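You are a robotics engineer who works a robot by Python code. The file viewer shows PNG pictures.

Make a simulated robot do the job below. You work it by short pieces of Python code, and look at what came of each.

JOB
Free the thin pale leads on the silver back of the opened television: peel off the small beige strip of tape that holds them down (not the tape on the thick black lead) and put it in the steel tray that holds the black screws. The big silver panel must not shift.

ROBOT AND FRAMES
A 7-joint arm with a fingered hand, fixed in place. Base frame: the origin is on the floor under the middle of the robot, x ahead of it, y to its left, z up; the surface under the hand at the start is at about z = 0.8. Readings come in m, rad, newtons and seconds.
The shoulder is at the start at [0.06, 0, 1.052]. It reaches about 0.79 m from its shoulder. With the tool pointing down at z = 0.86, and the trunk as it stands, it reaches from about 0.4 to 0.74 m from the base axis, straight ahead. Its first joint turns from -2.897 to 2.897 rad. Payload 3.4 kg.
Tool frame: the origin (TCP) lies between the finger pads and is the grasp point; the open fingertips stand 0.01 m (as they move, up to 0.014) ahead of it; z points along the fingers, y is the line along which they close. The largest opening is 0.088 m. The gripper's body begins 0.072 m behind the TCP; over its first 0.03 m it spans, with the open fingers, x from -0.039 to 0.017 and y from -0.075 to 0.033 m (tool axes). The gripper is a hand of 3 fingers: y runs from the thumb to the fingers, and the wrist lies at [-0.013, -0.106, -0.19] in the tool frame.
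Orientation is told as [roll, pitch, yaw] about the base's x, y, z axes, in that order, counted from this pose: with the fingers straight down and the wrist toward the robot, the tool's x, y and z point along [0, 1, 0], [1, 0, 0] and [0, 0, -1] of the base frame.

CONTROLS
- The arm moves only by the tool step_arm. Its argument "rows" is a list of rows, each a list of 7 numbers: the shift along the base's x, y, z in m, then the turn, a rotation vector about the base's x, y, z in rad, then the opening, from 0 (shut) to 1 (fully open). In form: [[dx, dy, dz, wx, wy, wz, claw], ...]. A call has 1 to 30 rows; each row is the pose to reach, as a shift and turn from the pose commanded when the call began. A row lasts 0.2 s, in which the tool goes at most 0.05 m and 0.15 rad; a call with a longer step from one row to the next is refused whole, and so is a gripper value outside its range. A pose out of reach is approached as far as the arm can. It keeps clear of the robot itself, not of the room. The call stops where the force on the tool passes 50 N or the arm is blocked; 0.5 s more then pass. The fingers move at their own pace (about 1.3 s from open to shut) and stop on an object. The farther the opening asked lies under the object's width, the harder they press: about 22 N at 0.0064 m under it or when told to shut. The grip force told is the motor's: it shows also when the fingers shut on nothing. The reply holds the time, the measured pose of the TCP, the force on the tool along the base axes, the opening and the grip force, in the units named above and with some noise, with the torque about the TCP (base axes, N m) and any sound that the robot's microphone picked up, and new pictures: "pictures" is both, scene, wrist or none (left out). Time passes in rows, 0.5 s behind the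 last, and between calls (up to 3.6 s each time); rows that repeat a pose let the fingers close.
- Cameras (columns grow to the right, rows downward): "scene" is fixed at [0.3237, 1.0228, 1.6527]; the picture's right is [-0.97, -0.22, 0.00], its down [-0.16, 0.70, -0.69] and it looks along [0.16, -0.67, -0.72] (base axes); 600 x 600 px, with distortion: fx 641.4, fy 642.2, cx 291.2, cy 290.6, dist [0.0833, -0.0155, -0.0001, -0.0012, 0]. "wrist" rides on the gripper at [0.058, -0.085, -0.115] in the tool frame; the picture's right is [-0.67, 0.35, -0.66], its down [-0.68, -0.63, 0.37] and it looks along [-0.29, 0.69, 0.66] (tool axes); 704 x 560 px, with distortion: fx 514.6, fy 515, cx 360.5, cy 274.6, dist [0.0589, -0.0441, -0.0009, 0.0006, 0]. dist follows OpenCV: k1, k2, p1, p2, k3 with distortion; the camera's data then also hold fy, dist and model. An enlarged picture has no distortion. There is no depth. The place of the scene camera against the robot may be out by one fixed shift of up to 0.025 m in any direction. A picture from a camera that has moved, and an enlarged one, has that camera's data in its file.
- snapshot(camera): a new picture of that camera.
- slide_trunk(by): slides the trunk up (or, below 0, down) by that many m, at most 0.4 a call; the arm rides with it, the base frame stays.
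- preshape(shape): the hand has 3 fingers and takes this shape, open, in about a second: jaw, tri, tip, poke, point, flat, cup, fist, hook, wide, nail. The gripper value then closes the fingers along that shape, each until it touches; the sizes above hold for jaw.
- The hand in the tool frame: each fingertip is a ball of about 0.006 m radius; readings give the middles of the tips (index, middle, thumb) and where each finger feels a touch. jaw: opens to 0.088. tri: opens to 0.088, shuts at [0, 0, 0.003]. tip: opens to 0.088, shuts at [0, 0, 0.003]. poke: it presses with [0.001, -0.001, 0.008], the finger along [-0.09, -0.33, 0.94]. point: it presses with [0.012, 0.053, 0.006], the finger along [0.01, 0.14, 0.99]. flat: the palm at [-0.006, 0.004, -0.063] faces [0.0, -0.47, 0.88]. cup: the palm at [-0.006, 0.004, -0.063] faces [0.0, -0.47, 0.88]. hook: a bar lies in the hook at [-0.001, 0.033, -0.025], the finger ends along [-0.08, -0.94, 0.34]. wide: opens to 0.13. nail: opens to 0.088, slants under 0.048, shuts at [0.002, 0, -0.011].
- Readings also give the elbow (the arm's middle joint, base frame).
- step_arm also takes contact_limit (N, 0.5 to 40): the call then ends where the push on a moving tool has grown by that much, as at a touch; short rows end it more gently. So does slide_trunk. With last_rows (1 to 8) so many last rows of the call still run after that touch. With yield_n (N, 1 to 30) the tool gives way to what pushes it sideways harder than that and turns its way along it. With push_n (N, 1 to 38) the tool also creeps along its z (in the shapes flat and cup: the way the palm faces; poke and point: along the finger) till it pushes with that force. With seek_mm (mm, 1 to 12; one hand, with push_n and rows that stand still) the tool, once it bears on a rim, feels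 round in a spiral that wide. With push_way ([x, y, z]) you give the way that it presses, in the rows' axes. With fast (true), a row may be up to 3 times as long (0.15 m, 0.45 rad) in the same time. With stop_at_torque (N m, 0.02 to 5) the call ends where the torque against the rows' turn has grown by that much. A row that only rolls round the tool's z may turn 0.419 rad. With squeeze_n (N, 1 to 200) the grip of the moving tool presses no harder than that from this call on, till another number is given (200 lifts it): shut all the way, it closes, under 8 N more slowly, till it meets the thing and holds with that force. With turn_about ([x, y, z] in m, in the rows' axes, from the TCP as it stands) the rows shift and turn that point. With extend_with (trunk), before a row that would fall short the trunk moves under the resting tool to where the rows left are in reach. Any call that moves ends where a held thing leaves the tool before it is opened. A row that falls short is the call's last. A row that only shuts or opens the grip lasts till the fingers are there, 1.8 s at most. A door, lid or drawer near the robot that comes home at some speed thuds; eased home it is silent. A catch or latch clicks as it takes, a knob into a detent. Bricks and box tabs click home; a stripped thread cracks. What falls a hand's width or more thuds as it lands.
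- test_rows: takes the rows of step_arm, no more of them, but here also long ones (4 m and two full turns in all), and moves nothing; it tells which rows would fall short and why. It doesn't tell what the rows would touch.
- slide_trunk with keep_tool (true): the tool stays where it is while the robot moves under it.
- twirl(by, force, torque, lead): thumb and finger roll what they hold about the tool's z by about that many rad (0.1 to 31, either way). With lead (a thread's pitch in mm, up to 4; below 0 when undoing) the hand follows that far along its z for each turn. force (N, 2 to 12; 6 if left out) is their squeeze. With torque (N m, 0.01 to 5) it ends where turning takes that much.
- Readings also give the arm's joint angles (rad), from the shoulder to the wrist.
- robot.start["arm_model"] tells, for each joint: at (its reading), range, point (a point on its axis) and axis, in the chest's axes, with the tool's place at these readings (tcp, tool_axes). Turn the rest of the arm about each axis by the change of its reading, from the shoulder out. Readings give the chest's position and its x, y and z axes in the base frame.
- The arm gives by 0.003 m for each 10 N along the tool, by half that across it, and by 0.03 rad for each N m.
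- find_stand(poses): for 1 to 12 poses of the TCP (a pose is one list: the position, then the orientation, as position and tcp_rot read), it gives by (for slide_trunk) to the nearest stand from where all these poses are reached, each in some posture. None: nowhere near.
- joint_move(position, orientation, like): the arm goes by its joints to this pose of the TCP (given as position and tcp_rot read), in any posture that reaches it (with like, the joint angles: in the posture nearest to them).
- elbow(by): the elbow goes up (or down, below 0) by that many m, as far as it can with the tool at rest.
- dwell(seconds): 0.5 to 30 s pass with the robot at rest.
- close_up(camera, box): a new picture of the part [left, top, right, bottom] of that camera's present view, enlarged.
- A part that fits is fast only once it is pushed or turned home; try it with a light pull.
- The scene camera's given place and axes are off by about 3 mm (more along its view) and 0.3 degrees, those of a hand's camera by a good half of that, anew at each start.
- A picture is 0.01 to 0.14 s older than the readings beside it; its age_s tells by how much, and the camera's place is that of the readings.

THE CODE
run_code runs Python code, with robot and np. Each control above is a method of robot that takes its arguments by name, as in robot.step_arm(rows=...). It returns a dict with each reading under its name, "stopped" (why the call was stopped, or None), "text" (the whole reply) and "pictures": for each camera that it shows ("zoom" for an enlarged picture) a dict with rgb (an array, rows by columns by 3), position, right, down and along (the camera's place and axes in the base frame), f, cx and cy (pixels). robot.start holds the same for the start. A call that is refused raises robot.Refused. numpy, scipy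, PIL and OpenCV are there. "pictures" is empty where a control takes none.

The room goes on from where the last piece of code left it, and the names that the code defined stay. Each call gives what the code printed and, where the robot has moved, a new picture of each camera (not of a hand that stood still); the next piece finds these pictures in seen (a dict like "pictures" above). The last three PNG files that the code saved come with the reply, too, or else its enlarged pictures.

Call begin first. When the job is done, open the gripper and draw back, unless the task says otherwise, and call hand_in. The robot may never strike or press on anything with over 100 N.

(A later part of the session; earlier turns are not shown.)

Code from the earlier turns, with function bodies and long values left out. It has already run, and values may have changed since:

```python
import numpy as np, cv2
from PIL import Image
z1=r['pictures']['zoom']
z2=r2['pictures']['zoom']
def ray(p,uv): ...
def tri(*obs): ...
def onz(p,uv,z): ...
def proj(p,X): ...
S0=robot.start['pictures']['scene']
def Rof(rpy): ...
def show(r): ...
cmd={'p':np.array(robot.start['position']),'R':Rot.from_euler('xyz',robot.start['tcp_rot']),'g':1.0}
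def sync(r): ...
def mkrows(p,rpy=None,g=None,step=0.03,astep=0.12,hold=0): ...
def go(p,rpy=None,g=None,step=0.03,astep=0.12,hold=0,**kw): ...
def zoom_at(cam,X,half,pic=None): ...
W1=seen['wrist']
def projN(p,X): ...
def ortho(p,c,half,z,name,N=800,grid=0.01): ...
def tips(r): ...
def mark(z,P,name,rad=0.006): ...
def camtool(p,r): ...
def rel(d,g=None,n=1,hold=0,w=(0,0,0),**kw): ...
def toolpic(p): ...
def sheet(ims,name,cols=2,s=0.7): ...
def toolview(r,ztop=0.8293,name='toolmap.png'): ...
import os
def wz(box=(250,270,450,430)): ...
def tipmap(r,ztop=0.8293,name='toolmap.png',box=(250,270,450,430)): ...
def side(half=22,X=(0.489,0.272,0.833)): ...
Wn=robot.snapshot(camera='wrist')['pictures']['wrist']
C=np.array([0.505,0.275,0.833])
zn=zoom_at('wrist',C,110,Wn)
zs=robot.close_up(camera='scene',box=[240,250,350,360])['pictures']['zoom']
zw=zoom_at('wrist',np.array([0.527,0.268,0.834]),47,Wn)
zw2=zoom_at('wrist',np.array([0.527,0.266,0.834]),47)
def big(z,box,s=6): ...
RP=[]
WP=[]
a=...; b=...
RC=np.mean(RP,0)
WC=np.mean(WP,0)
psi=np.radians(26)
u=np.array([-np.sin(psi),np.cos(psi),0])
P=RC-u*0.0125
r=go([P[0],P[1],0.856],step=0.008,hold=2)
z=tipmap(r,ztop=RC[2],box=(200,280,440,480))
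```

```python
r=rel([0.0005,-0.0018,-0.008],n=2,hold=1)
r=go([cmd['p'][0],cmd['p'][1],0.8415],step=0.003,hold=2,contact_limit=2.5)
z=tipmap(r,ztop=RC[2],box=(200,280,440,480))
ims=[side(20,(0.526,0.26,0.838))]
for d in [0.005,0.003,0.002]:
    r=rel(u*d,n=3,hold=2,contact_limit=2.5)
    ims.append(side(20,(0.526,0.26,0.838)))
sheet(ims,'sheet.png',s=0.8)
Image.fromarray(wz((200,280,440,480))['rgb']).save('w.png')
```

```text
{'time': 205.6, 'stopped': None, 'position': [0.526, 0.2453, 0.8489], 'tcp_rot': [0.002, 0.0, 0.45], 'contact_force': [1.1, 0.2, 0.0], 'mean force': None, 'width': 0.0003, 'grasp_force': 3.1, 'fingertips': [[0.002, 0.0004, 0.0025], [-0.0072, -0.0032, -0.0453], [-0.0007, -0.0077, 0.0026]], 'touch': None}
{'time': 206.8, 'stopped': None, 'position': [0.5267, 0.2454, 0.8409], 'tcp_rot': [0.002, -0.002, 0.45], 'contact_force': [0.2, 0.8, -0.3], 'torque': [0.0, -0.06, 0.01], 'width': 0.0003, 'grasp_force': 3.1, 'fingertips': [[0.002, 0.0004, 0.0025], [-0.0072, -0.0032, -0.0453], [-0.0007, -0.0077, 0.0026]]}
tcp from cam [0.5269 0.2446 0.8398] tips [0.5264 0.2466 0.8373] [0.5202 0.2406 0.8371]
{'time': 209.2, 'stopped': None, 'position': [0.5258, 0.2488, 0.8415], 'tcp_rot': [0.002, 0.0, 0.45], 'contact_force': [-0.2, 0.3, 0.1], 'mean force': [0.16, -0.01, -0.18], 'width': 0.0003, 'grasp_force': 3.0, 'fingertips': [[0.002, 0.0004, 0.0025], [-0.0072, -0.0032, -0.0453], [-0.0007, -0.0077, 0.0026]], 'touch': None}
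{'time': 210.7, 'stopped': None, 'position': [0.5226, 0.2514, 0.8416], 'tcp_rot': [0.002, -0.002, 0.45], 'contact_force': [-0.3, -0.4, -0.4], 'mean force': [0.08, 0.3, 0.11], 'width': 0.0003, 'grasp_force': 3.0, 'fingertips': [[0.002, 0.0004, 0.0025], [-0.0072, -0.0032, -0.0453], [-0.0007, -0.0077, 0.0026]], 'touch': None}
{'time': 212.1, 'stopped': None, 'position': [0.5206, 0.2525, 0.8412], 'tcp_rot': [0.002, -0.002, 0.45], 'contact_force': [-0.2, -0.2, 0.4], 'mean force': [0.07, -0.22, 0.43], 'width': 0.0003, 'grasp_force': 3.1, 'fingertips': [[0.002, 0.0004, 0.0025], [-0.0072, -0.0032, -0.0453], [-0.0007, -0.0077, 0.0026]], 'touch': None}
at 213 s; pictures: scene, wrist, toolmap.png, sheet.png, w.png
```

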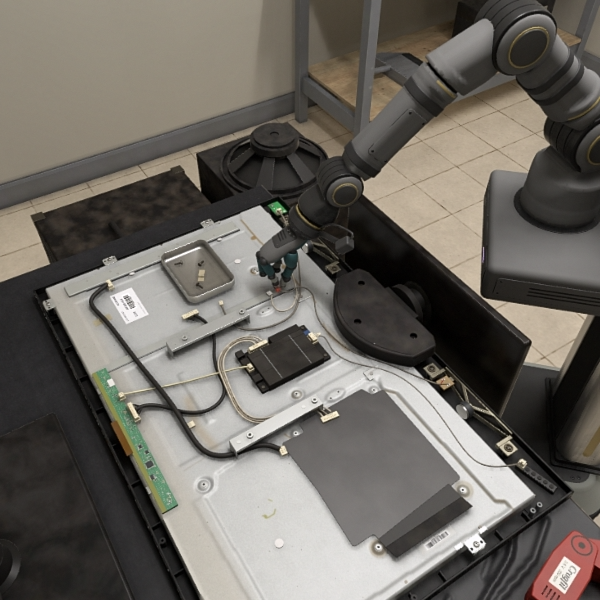

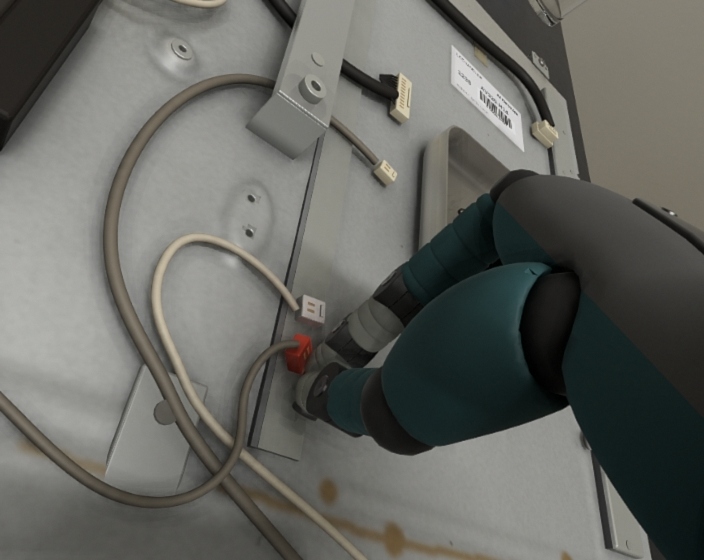

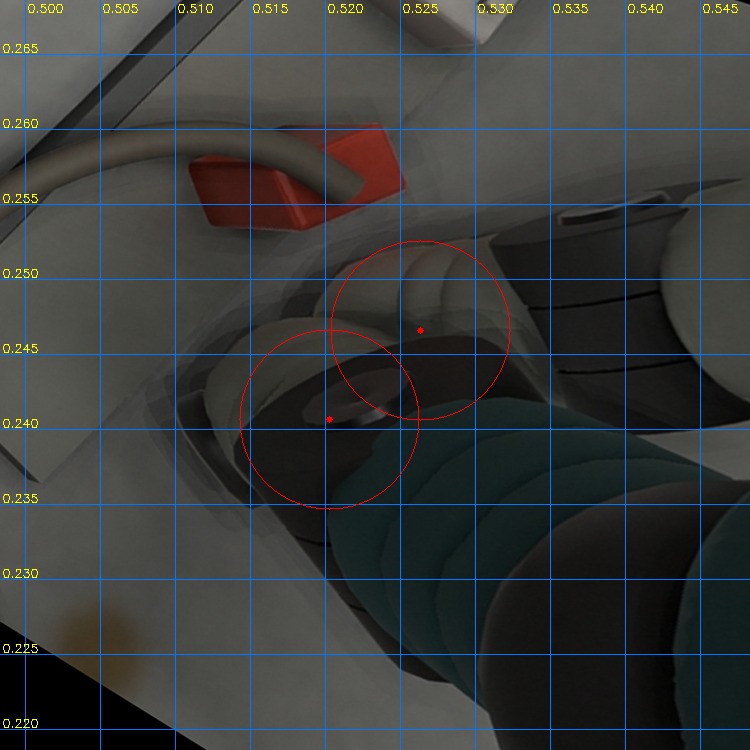

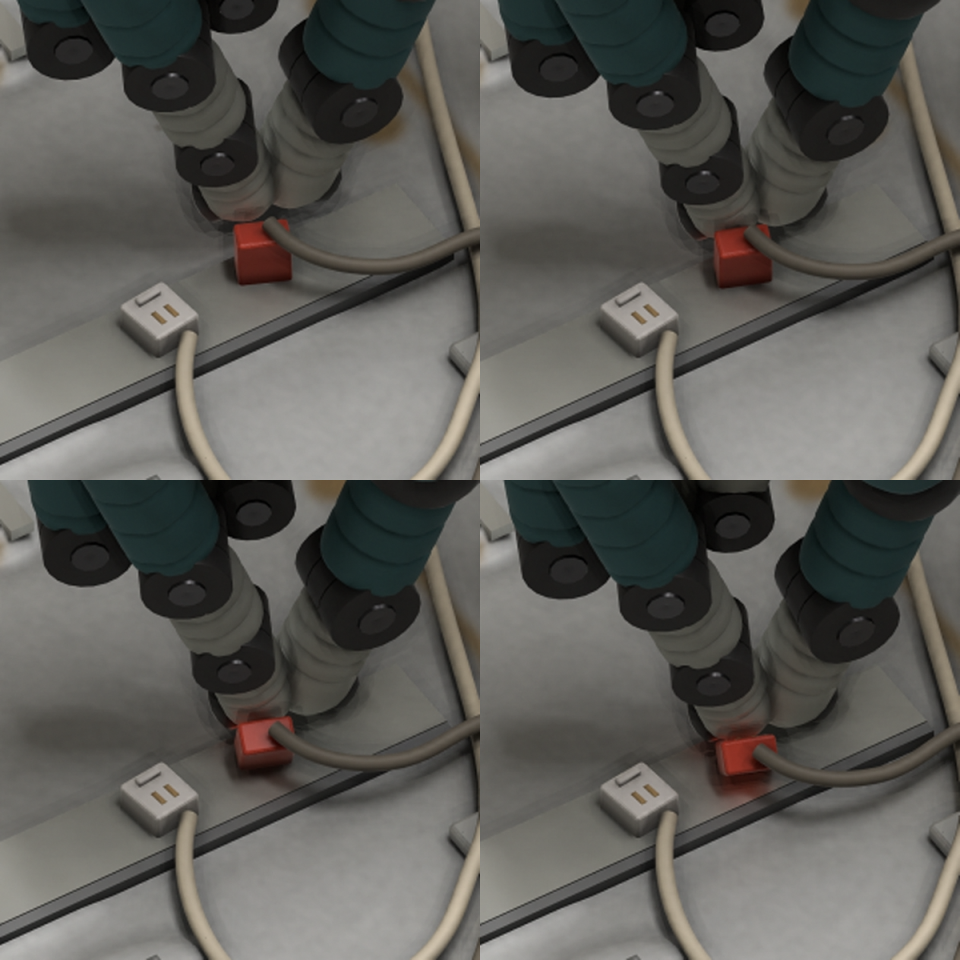

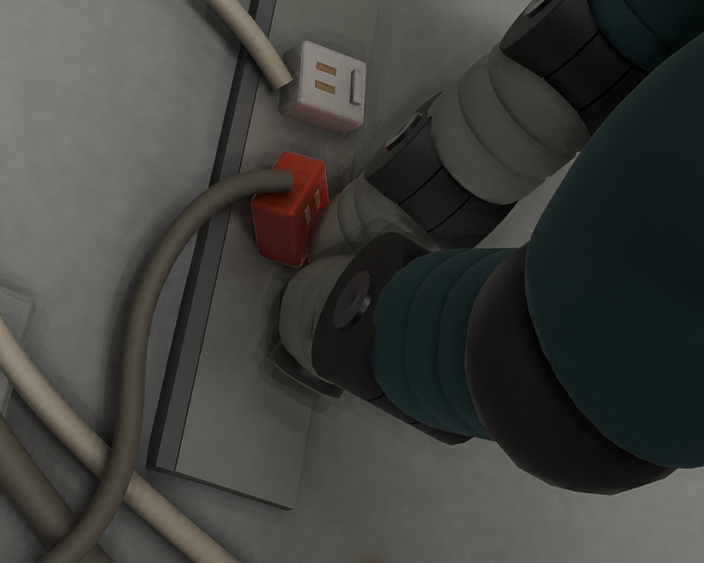

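```python
ims=[]
for d in [0.003,0.003]:
    r=rel(u*d,n=3,hold=2,contact_limit=2.5)
    ims.append(side(20,(0.526,0.26,0.838)))
    ims.append(wz((230,290,400,430))['rgb'])
sheet(ims,'sheet.png',s=0.8)
```

```text
{'time': 216.3, 'stopped': None, 'position': [0.5204, 0.255, 0.841], 'tcp_rot': [0.002, -0.002, 0.45], 'contact_force': [-0.8, 0.7, 0.2], 'mean force': [0.21, -0.33, 0.14], 'width': 0.0003, 'grasp_force': 2.6, 'fingertips': [[0.002, 0.0004, 0.0025], [-0.0072, -0.0032, -0.0453], [-0.0007, -0.0077, 0.0026]], 'touch': None}
{'time': 217.8, 'stopped': None, 'position': [0.5187, 0.2575, 0.8413], 'tcp_rot': [0.002, -0.002, 0.45], 'contact_force': [0.9, 0.7, 1.0], 'mean force': [-0.05, -0.17, 0.34], 'width': 0.0003, 'grasp_force': 2.8, 'fingertips': [[0.002, 0.0004, 0.0025], [-0.0072, -0.0032, -0.0453], [-0.0007, -0.0077, 0.0026]], 'touch': None}
at 218 s; pictures: scene, wrist, sheet.png
```

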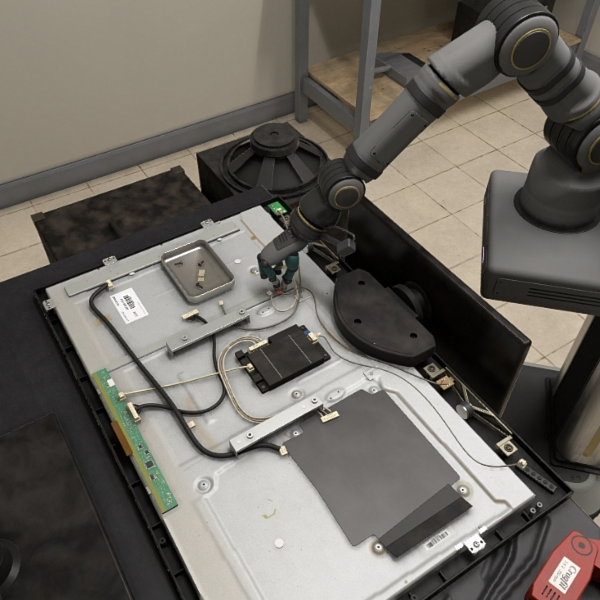

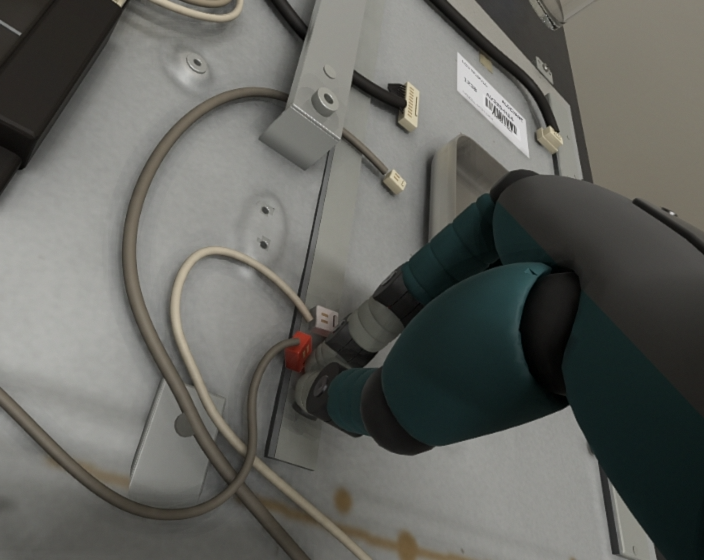

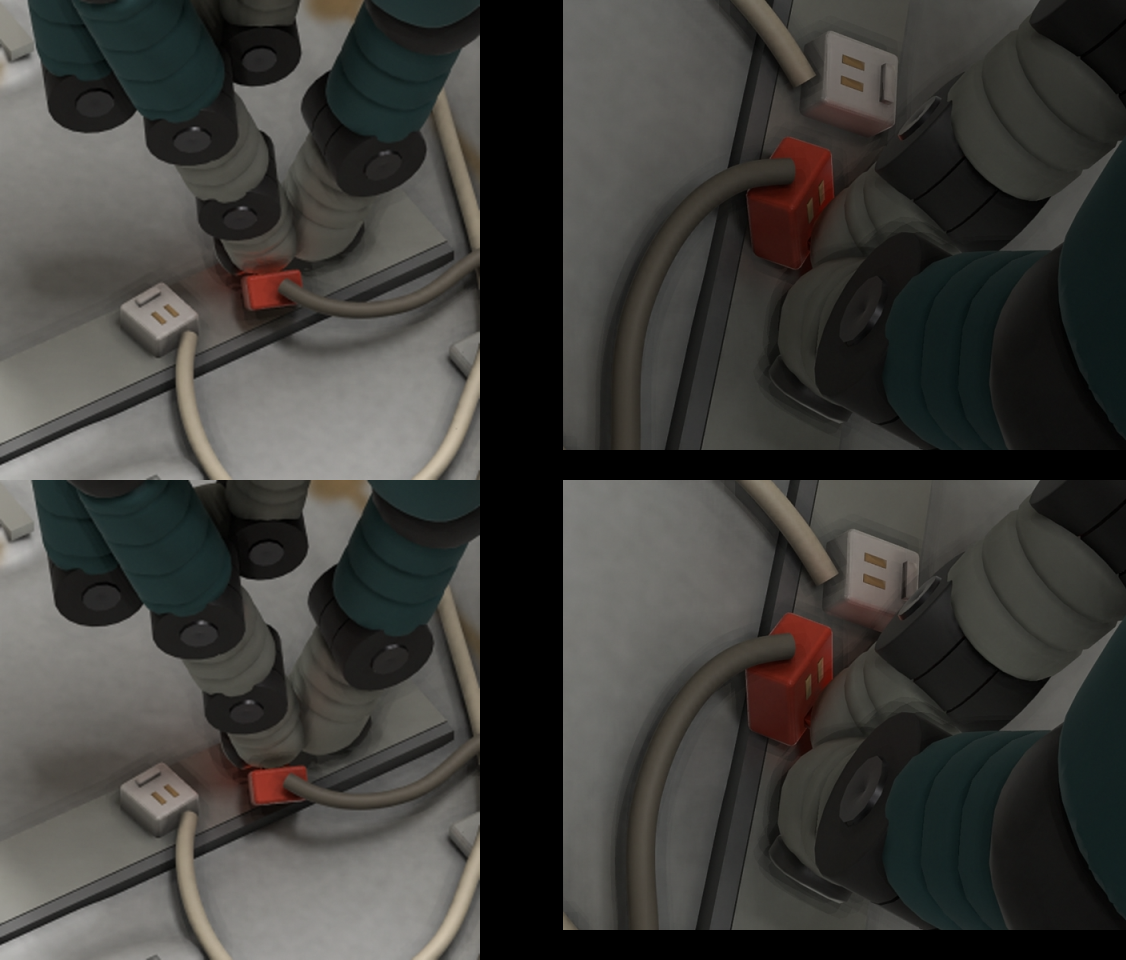

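```python
path=[(0.001,0.0015),(0.0018,0.003),(0.003,0.004),(0.0045,0.0045),(0.006,0.004),(0.0068,0.003),(0.007,0.002),(0.007,0.0015),(0.007,0.0015),(0.007,0.0015)]
rows=[[float(u[0]*a),float(u[1]*a),b,0,0,0,0.0] for a,b in path]
r=show(robot.step_arm(rows=rows,contact_limit=2.5));sync(r)
ims=[side(20,(0.524,0.265,0.838)),wz((230,290,400,430))['rgb']]
r=rel([0,0,0.015],n=5,hold=2)
ims+=[side(20,(0.524,0.265,0.838)),wz((200,290,370,430))['rgb']]
sheet(ims,'sheet.png',s=0.8)
```

```text
{'time': 222.6, 'stopped': "stopped in row 10: the force on the tool changed by as much as was asked; the commanded pose now lies on the row's line, as far along as the tool got", 'position': [0.5161, 0.2647, 0.8441], 'tcp_rot': [0.004, -0.002, 0.45], 'contact_force': [-0.3, 1.0, 1.9], 'torque': [-0.02, 0.02, -0.02], 'width': 0.0003, 'grasp_force': 2.9, 'fingertips': [[0.002, 0.0004, 0.0025], [-0.0075, -0.0022, -0.0436], [-0.0007, -0.0077, 0.0026]]}
{'time': 224.4, 'stopped': None, 'position': [0.5159, 0.2646, 0.8579], 'tcp_rot': [0.002, -0.002, 0.45], 'contact_force': [-0.1, -0.3, 0.4], 'mean force': [0.2, 0.15, 0.04], 'width': 0.0003, 'grasp_force': 3.0, 'fingertips': [[0.002, 0.0004, 0.0025], [-0.0075, -0.0022, -0.0436], [-0.0007, -0.0077, 0.0026]], 'touch': None}
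at 225 s; pictures: scene, wrist, sheet.png
```

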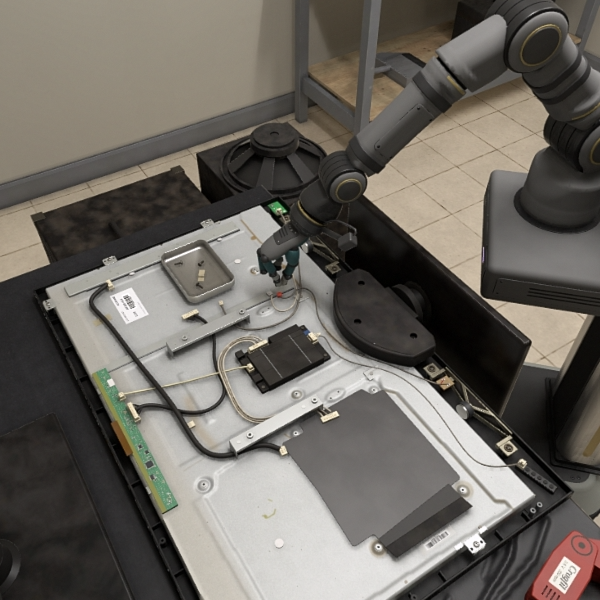

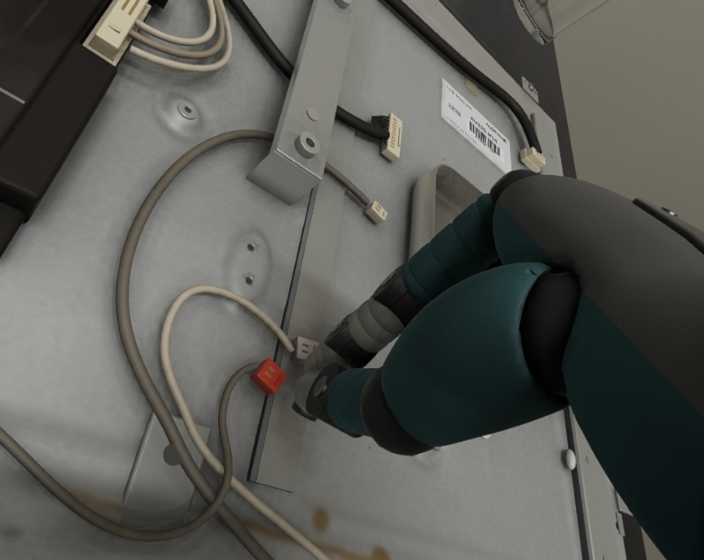

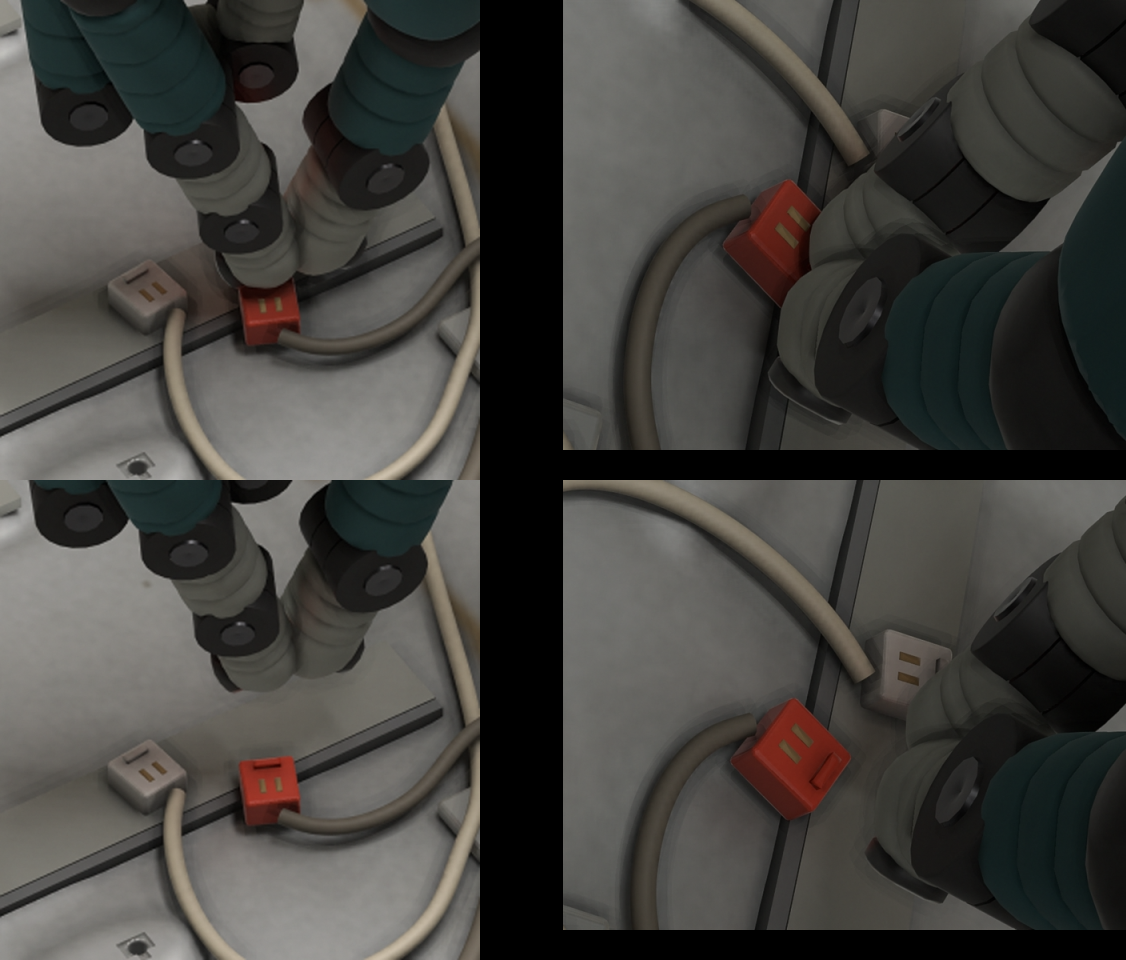

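```python
n_=np.array([0.783,-0.623,0]);s_=np.array([0.623,0.783,0])
ball=WC+0.0035*n_+(0.0039+0.0052+0.003)*s_
rpy=[0,0,-0.4]
P=ball-Rof(rpy)@np.array([-0.0007,-0.0077,0.0]);print(ball,P)
print(robot.test_rows(rows=mkrows([P[0],P[1],0.84],rpy))['text'].split('\n')[0])
r=go([P[0],P[1],0.87],rpy,step=0.01,hold=1)
r=go([P[0],P[1],0.85],step=0.005,hold=2,contact_limit=2.5)
z=tipmap(r,ztop=0.834,box=(200,280,440,480))
Image.fromarray(side(22,(0.538,0.275,0.838))).save('s.png')
```

```text
[0.5417 0.2783 0.8335] [0.5491 0.276  0.8335]
every row is in reach
{'time': 229.7, 'stopped': None, 'position': [0.5513, 0.2756, 0.8691], 'tcp_rot': [-0.002, 0.003, -0.402], 'contact_force': [-0.2, -0.1, -0.7], 'torque': [0.01, 0.01, -0.02], 'width': 0.0003, 'grasp_force': 2.5, 'fingertips': [[0.002, 0.0004, 0.0025], [-0.0075, -0.0022, -0.0436], [-0.0007, -0.0077, 0.0026]]}
{'time': 231.3, 'stopped': None, 'position': [0.5497, 0.2752, 0.8496], 'tcp_rot': [0.0, 0.0, -0.405], 'contact_force': [-0.4, -0.3, -0.6], 'torque': [0.02, 0.0, 0.0], 'width': 0.0003, 'grasp_force': 2.7, 'fingertips': [[0.002, 0.0004, 0.0025], [-0.0075, -0.0022, -0.0436], [-0.0007, -0.0077, 0.0026]]}
tcp from cam [0.5501 0.2754 0.8499] tips [0.5513 0.2771 0.8474] [0.5428 0.2778 0.8473]
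at 233 s; pictures: scene, wrist, toolmap.png, s.png
```

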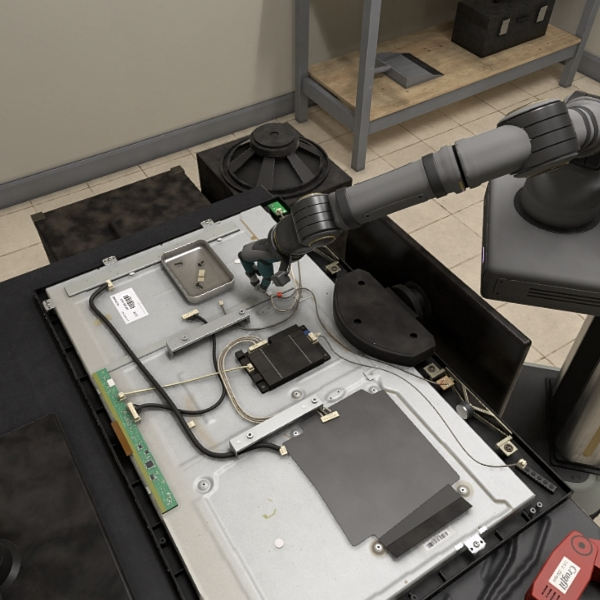

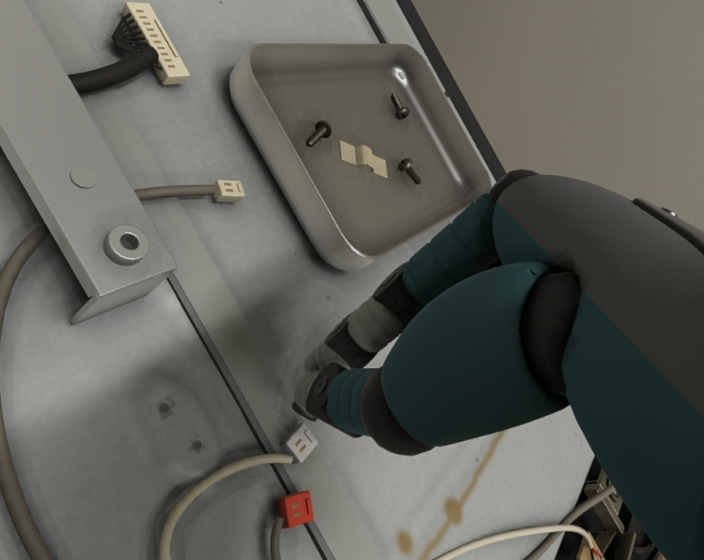

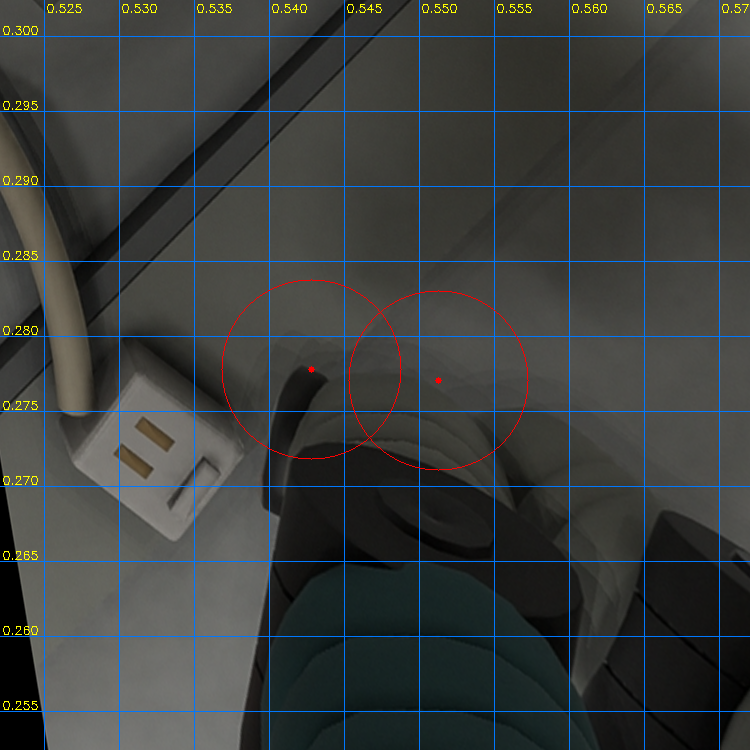

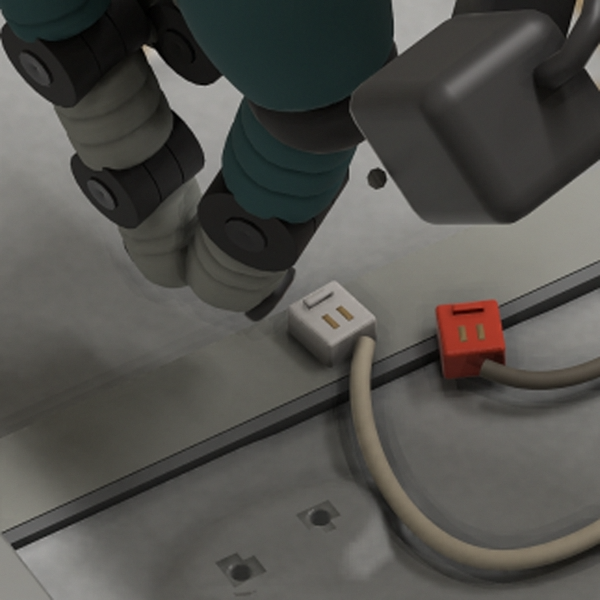

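```python
tx=np.array([0.39,0.92,0]);ty=np.array([0.92,-0.39,0])
r=rel(ty*0.003+np.array([0,0,-0.003]),n=2,hold=1,contact_limit=2.5)
r=rel([0,0,0.8405-r['position'][2]],n=4,hold=2,contact_limit=2.5)
print(r['elbow'])
ims=[side(18,(0.538,0.275,0.836)),wz((240,360,380,480))['rgb']]
r=rel(-tx*0.004,n=4,hold=2,contact_limit=2.5)
ims+=[side(18,(0.538,0.275,0.836)),wz((240,360,380,480))['rgb']]
sheet(ims,'sheet.png',s=0.8)
```

```text
{'time': 235.6, 'stopped': None, 'position': [0.5516, 0.2749, 0.8471], 'tcp_rot': [0.0, 0.0, -0.405], 'contact_force': [-0.1, 0.6, 0.5], 'mean force': None, 'width': 0.0003, 'grasp_force': 3.0, 'fingertips': [[0.002, 0.0004, 0.0025], [-0.0075, -0.0022, -0.0436], [-0.0007, -0.0077, 0.0026]], 'touch': None}
{'time': 236.9, 'stopped': None, 'position': [0.5523, 0.2755, 0.8416], 'tcp_rot': [0.0, 0.0, -0.405], 'contact_force': [0.1, 0.4, 0.3], 'mean force': [-0.14, 0.02, -0.53], 'width': 0.0003, 'grasp_force': 3.3, 'fingertips': [[0.002, 0.0004, 0.0025], [-0.0075, -0.0022, -0.0436], [-0.0007, -0.0077, 0.0026]], 'touch': None}
[0.1727, 0.214, 1.1501]
{'time': 238.6, 'stopped': None, 'position': [0.5506, 0.2709, 0.8403], 'tcp_rot': [0.0, 0.0, -0.405], 'contact_force': [0.3, -0.5, 0.3], 'mean force': [-0.16, -0.32, -0.03], 'width': 0.0003, 'grasp_force': 2.7, 'fingertips': [[0.002, 0.0004, 0.0025], [-0.0075, -0.0022, -0.0436], [-0.0007, -0.0077, 0.0026]], 'touch': None}
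at 239 s; pictures: scene, wrist, sheet.png
```

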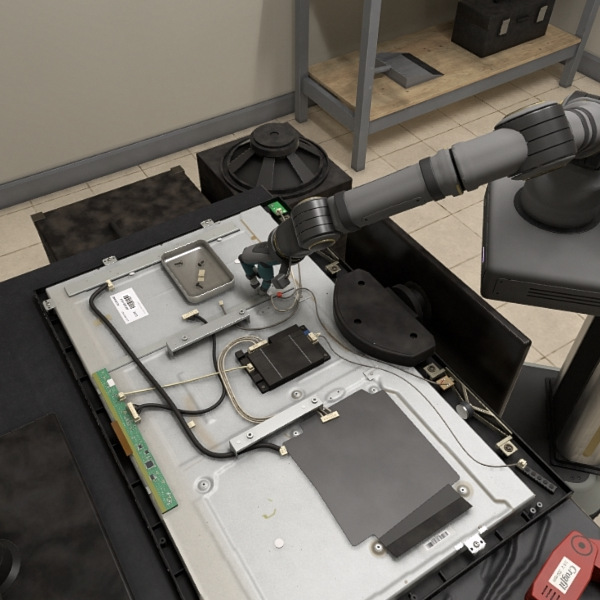

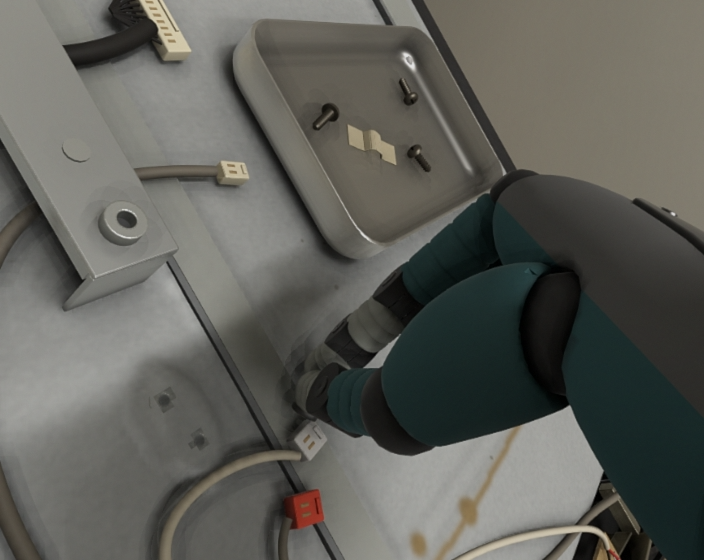

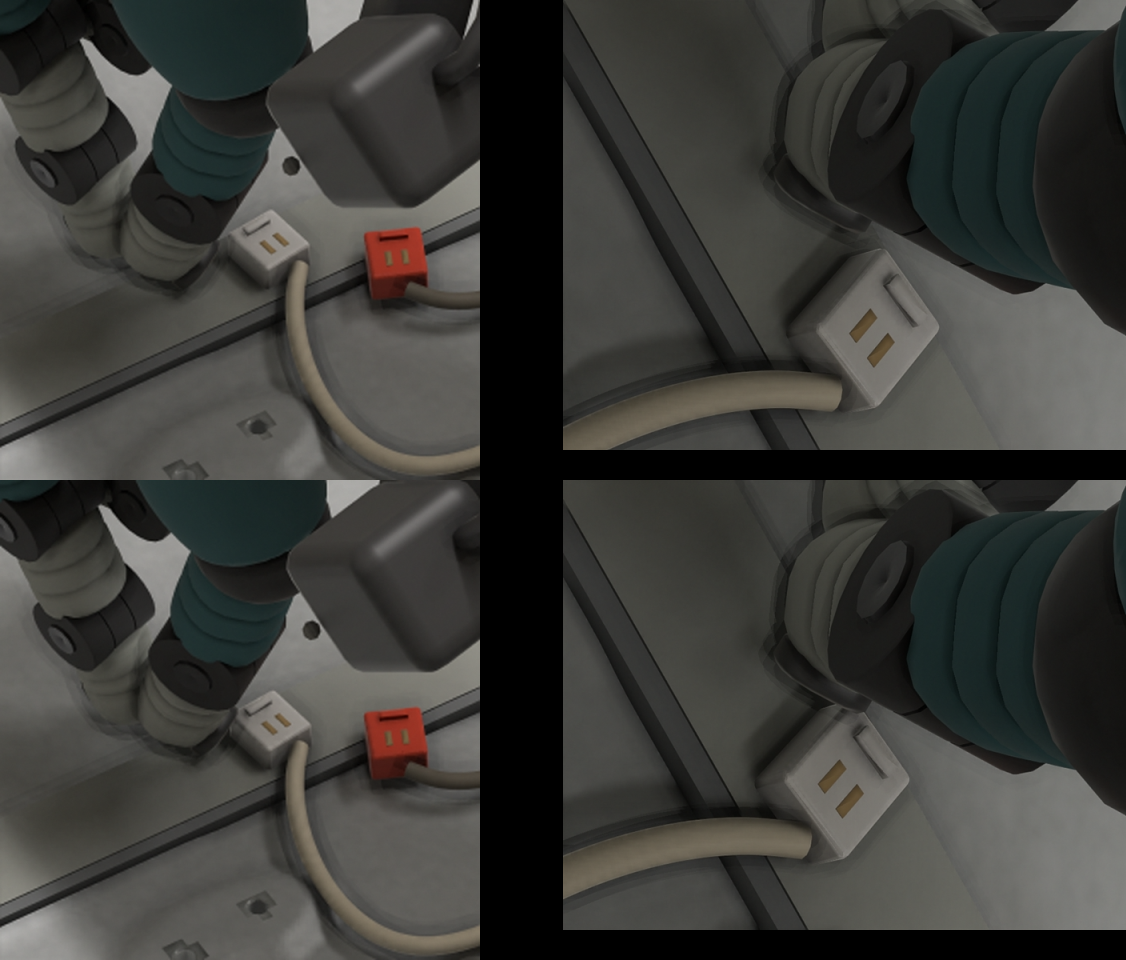

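```python
r=rel(-s_*0.003,n=3,hold=2,contact_limit=2.5)
ims=[side(18,(0.538,0.275,0.836)),wz((240,360,380,480))['rgb']]
sheet(ims,'sheet.png',s=0.8)
```

```text
{'time': 242.1, 'stopped': None, 'position': [0.5485, 0.268, 0.8397], 'tcp_rot': [0.0, 0.0, -0.405], 'contact_force': [-0.5, -0.5, -0.9], 'mean force': [0.06, -0.14, -0.09], 'width': 0.0003, 'grasp_force': 2.9, 'fingertips': [[0.002, 0.0004, 0.0025], [-0.0075, -0.0022, -0.0436], [-0.0007, -0.0077, 0.0026]], 'touch': None}
at 242 s; pictures: scene, wrist, sheet.png
```

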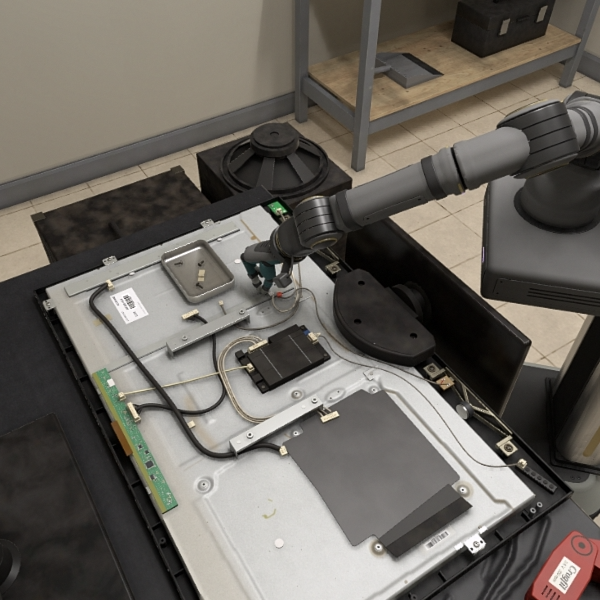

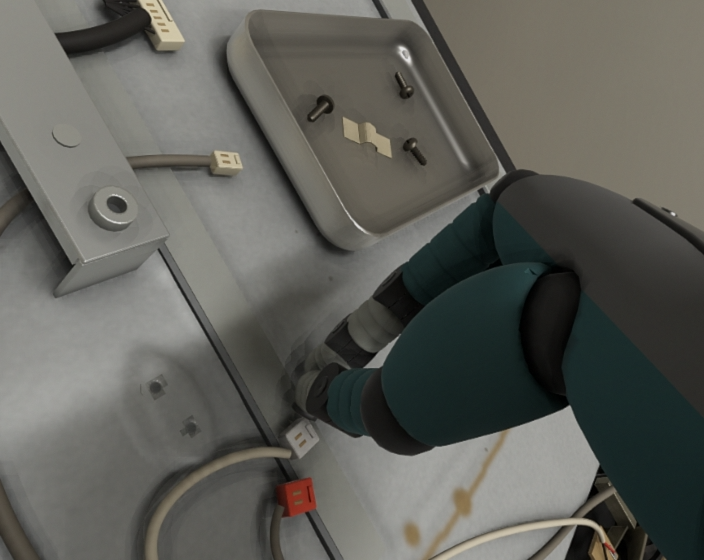

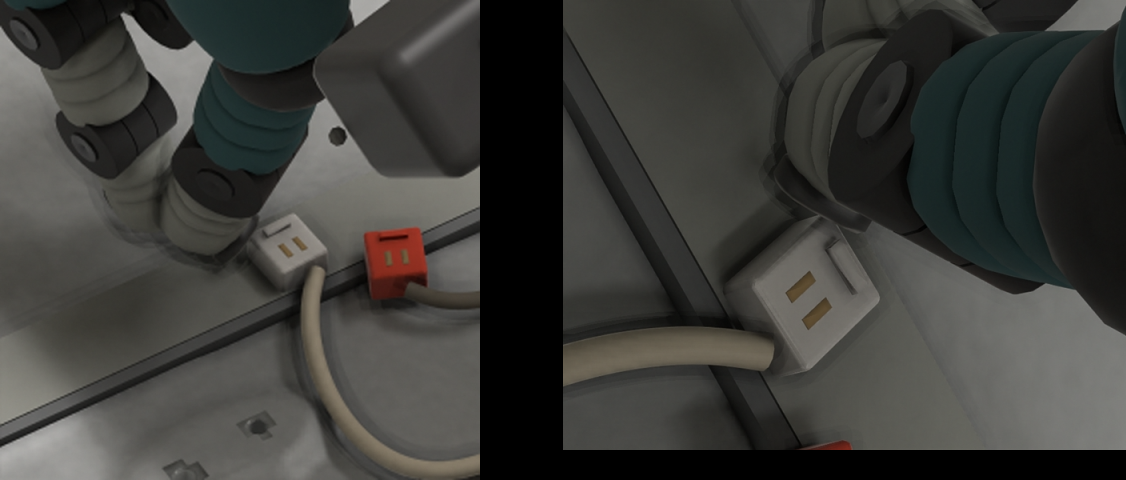

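```python
r=rel(-tx*0.0028-ty*0.001,n=3,hold=2,contact_limit=2.5)
ims=[side(18,(0.538,0.275,0.836)),wz((240,360,380,480))['rgb']]
r=rel(ty*0.003+tx*0.001,n=2)
r=rel([0,0,0.03],n=4)
r=go([0.50,0.28,0.93],[0,0,0.1],step=0.02,hold=2)
zw3=zoom_at('wrist',np.array([0.525,0.27,0.834]),50)
a=ortho(z2,[0.525,0.272],0.022,0.836,'t1.png',N=600,grid=0.01)
b=ortho(zw3,[0.525,0.272],0.022,0.834,'t1.png',N=600,grid=0.01)
os.remove('t1.png')
sheet(ims+[a,b],'sheet.png',s=0.85)
```

```text
{'time': 245.6, 'stopped': None, 'position': [0.546, 0.266, 0.8403], 'tcp_rot': [0.0, 0.0, -0.405], 'contact_force': [0.0, 0.4, -0.1], 'mean force': [-0.24, 0.37, 0.37], 'width': 0.0003, 'grasp_force': 3.2, 'fingertips': [[0.002, 0.0004, 0.0025], [-0.0075, -0.0022, -0.0436], [-0.0007, -0.0077, 0.0026]], 'touch': None}
{'time': 246.7, 'stopped': None, 'position': [0.5508, 0.2651, 0.8414], 'tcp_rot': [0.0, 0.0, -0.405], 'contact_force': [0.8, -0.5, 0.3], 'mean force': None, 'width': 0.0003, 'grasp_force': 3.1, 'fingertips': [[0.002, 0.0004, 0.0025], [-0.0075, -0.0022, -0.0436], [-0.0007, -0.0077, 0.0026]], 'touch': None}
{'time': 248.0, 'stopped': None, 'position': [0.5493, 0.2646, 0.8718], 'tcp_rot': [-0.001, 0.002, -0.401], 'contact_force': [0.4, 0.5, 0.6], 'mean force': None, 'width': 0.0003, 'grasp_force': 2.9, 'fingertips': [[0.002, 0.0004, 0.0025], [-0.0075, -0.0022, -0.0436], [-0.0007, -0.0077, 0.0026]], 'touch': None}
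{'time': 249.7, 'stopped': None, 'position': [0.5019, 0.28, 0.9296], 'tcp_rot': [-0.001, -0.008, 0.101], 'contact_force': [0.0, -0.3, -0.2], 'torque': [0.0, -0.01, -0.04], 'width': 0.0003, 'grasp_force': 2.9, 'fingertips': [[0.002, 0.0004, 0.0025], [-0.0075, -0.0022, -0.0436], [-0.0007, -0.0077, 0.0026]]}
at 250 s; pictures: scene, wrist, sheet.png
```

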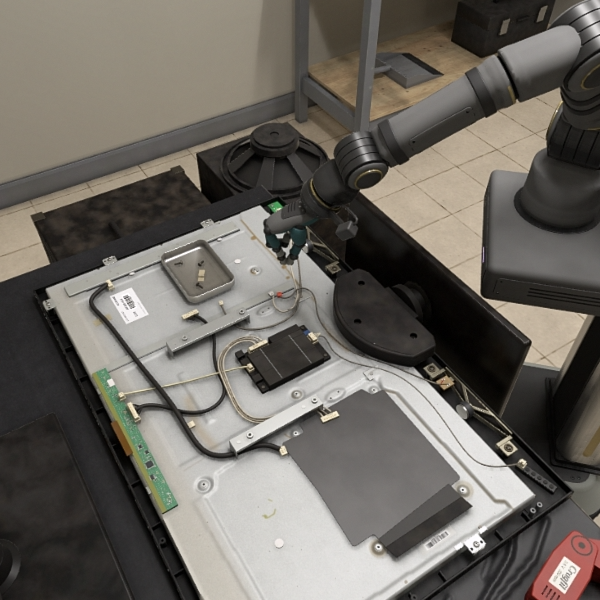

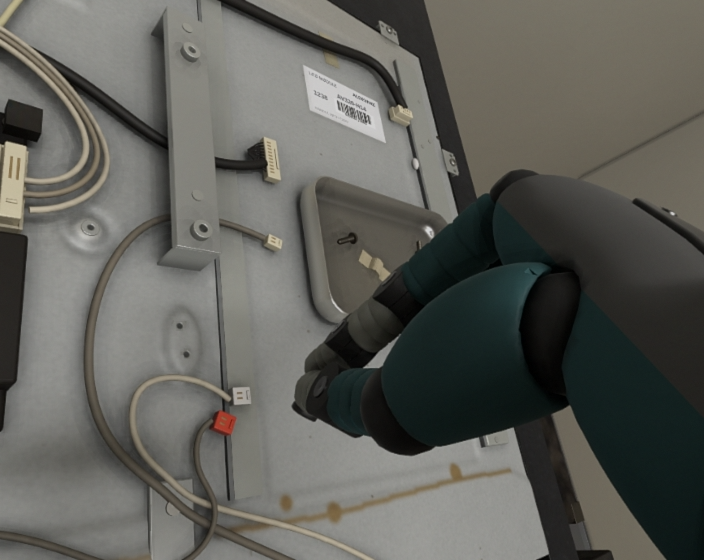

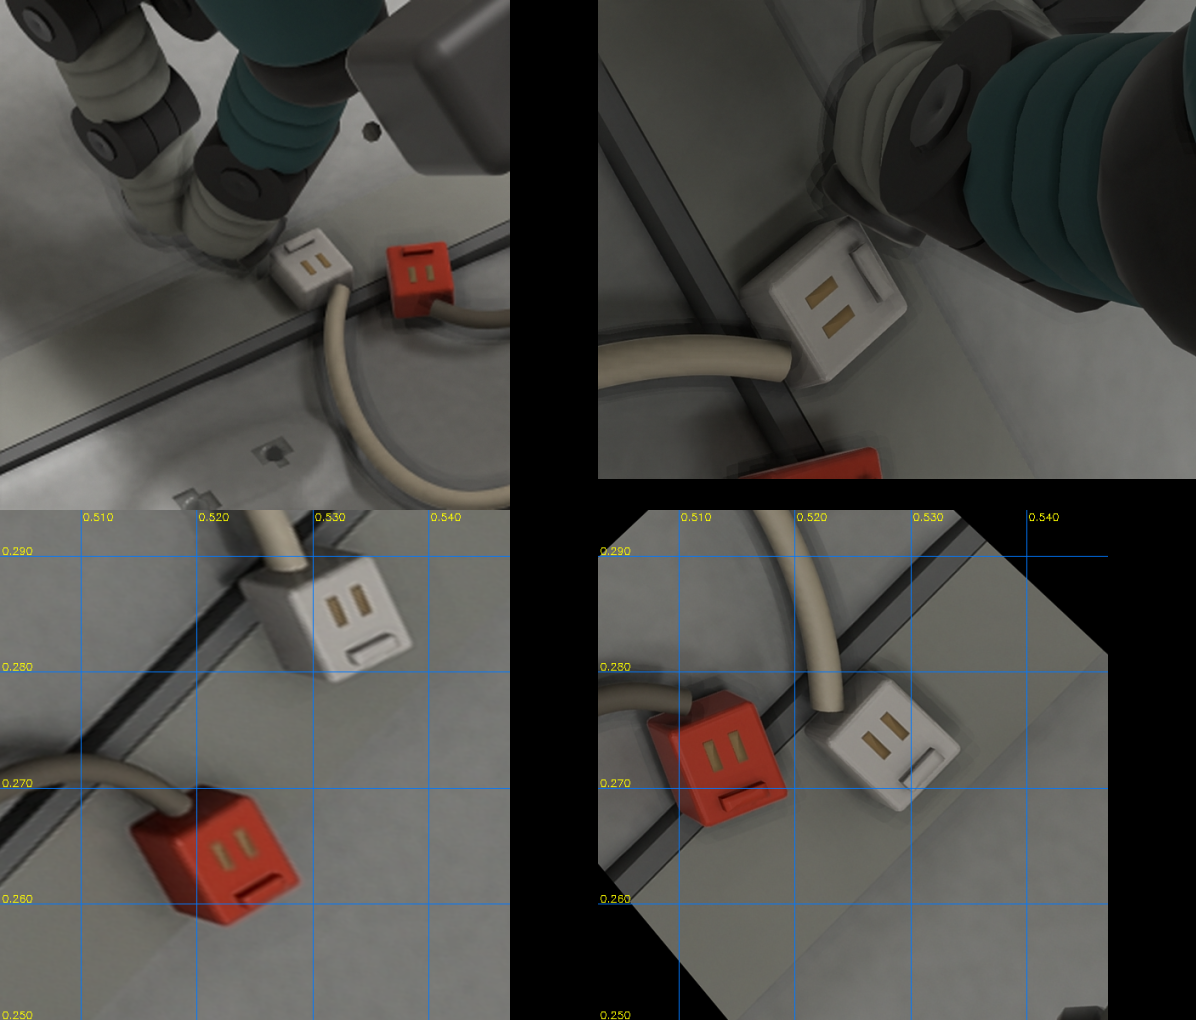

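```python
r=go([0.45,0.29,1.0],[0,0,0.0],step=0.03)
r=robot.preshape(shape='jaw');cmd['g']=1.0
r=go([0.2603,0.309,1.0567],[0,0,0],g=1.0,step=0.03,hold=2,squeeze_n=200)
r=show(robot.dwell(seconds=2))
S1=robot.snapshot(camera='scene')['pictures']['scene']
d=np.abs(cv2.GaussianBlur(S1['rgb'],(3,3),0).astype(int)-cv2.GaussianBlur(S0['rgb'],(3,3),0).astype(int)).max(2)
Image.fromarray(np.clip(d*4,0,255).astype(np.uint8)).resize((900,900)).save('diff.png')
Image.fromarray(robot.close_up(camera='scene',box=[150,190,350,390])['pictures']['zoom']['rgb']).save('s.png')
Image.fromarray(robot.close_up(camera='scene',box=[80,190,380,490])['pictures']['zoom']['rgb']).save('s2.png')
```

```text
{'time': 253.2, 'stopped': None, 'position': [0.4513, 0.2921, 0.9999], 'tcp_rot': [0.0, -0.004, 0.003], 'contact_force': [0.0, 0.6, -0.5], 'torque': [0.01, -0.03, -0.02], 'width': 0.0003, 'grasp_force': 2.7, 'fingertips': [[0.002, 0.0004, 0.0025], [-0.0075, -0.0022, -0.0436], [-0.0007, -0.0077, 0.0026]]}
{'time': 256.6, 'stopped': None, 'position': [0.2617, 0.3102, 1.0552], 'tcp_rot': [0.002, -0.006, 0.003], 'contact_force': [-0.2, -0.1, -0.5], 'torque': [0.01, 0.03, 0.0], 'width': 0.0878, 'grasp_force': 0.1, 'fingertips': [[0.0056, 0.049, 0.0024], [-0.0097, 0.0499, 0.0031], [0.0003, -0.0497, 0.0008]]}
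{'time': 258.6, 'stopped': None, 'position': [0.2616, 0.3103, 1.0551], 'tcp_rot': [0.0, -0.007, 0.0], 'contact_force': [0.6, 0.4, 0.2], 'torque': [0.0, -0.01, 0.0], 'width': 0.0878, 'grasp_force': 0.1, 'fingertips': [[0.0056, 0.049, 0.0024], [-0.0097, 0.0499, 0.0031], [0.0003, -0.0497, 0.0008]]}
at 259 s; pictures: scene, wrist, diff.png, s.png, s2.png
```

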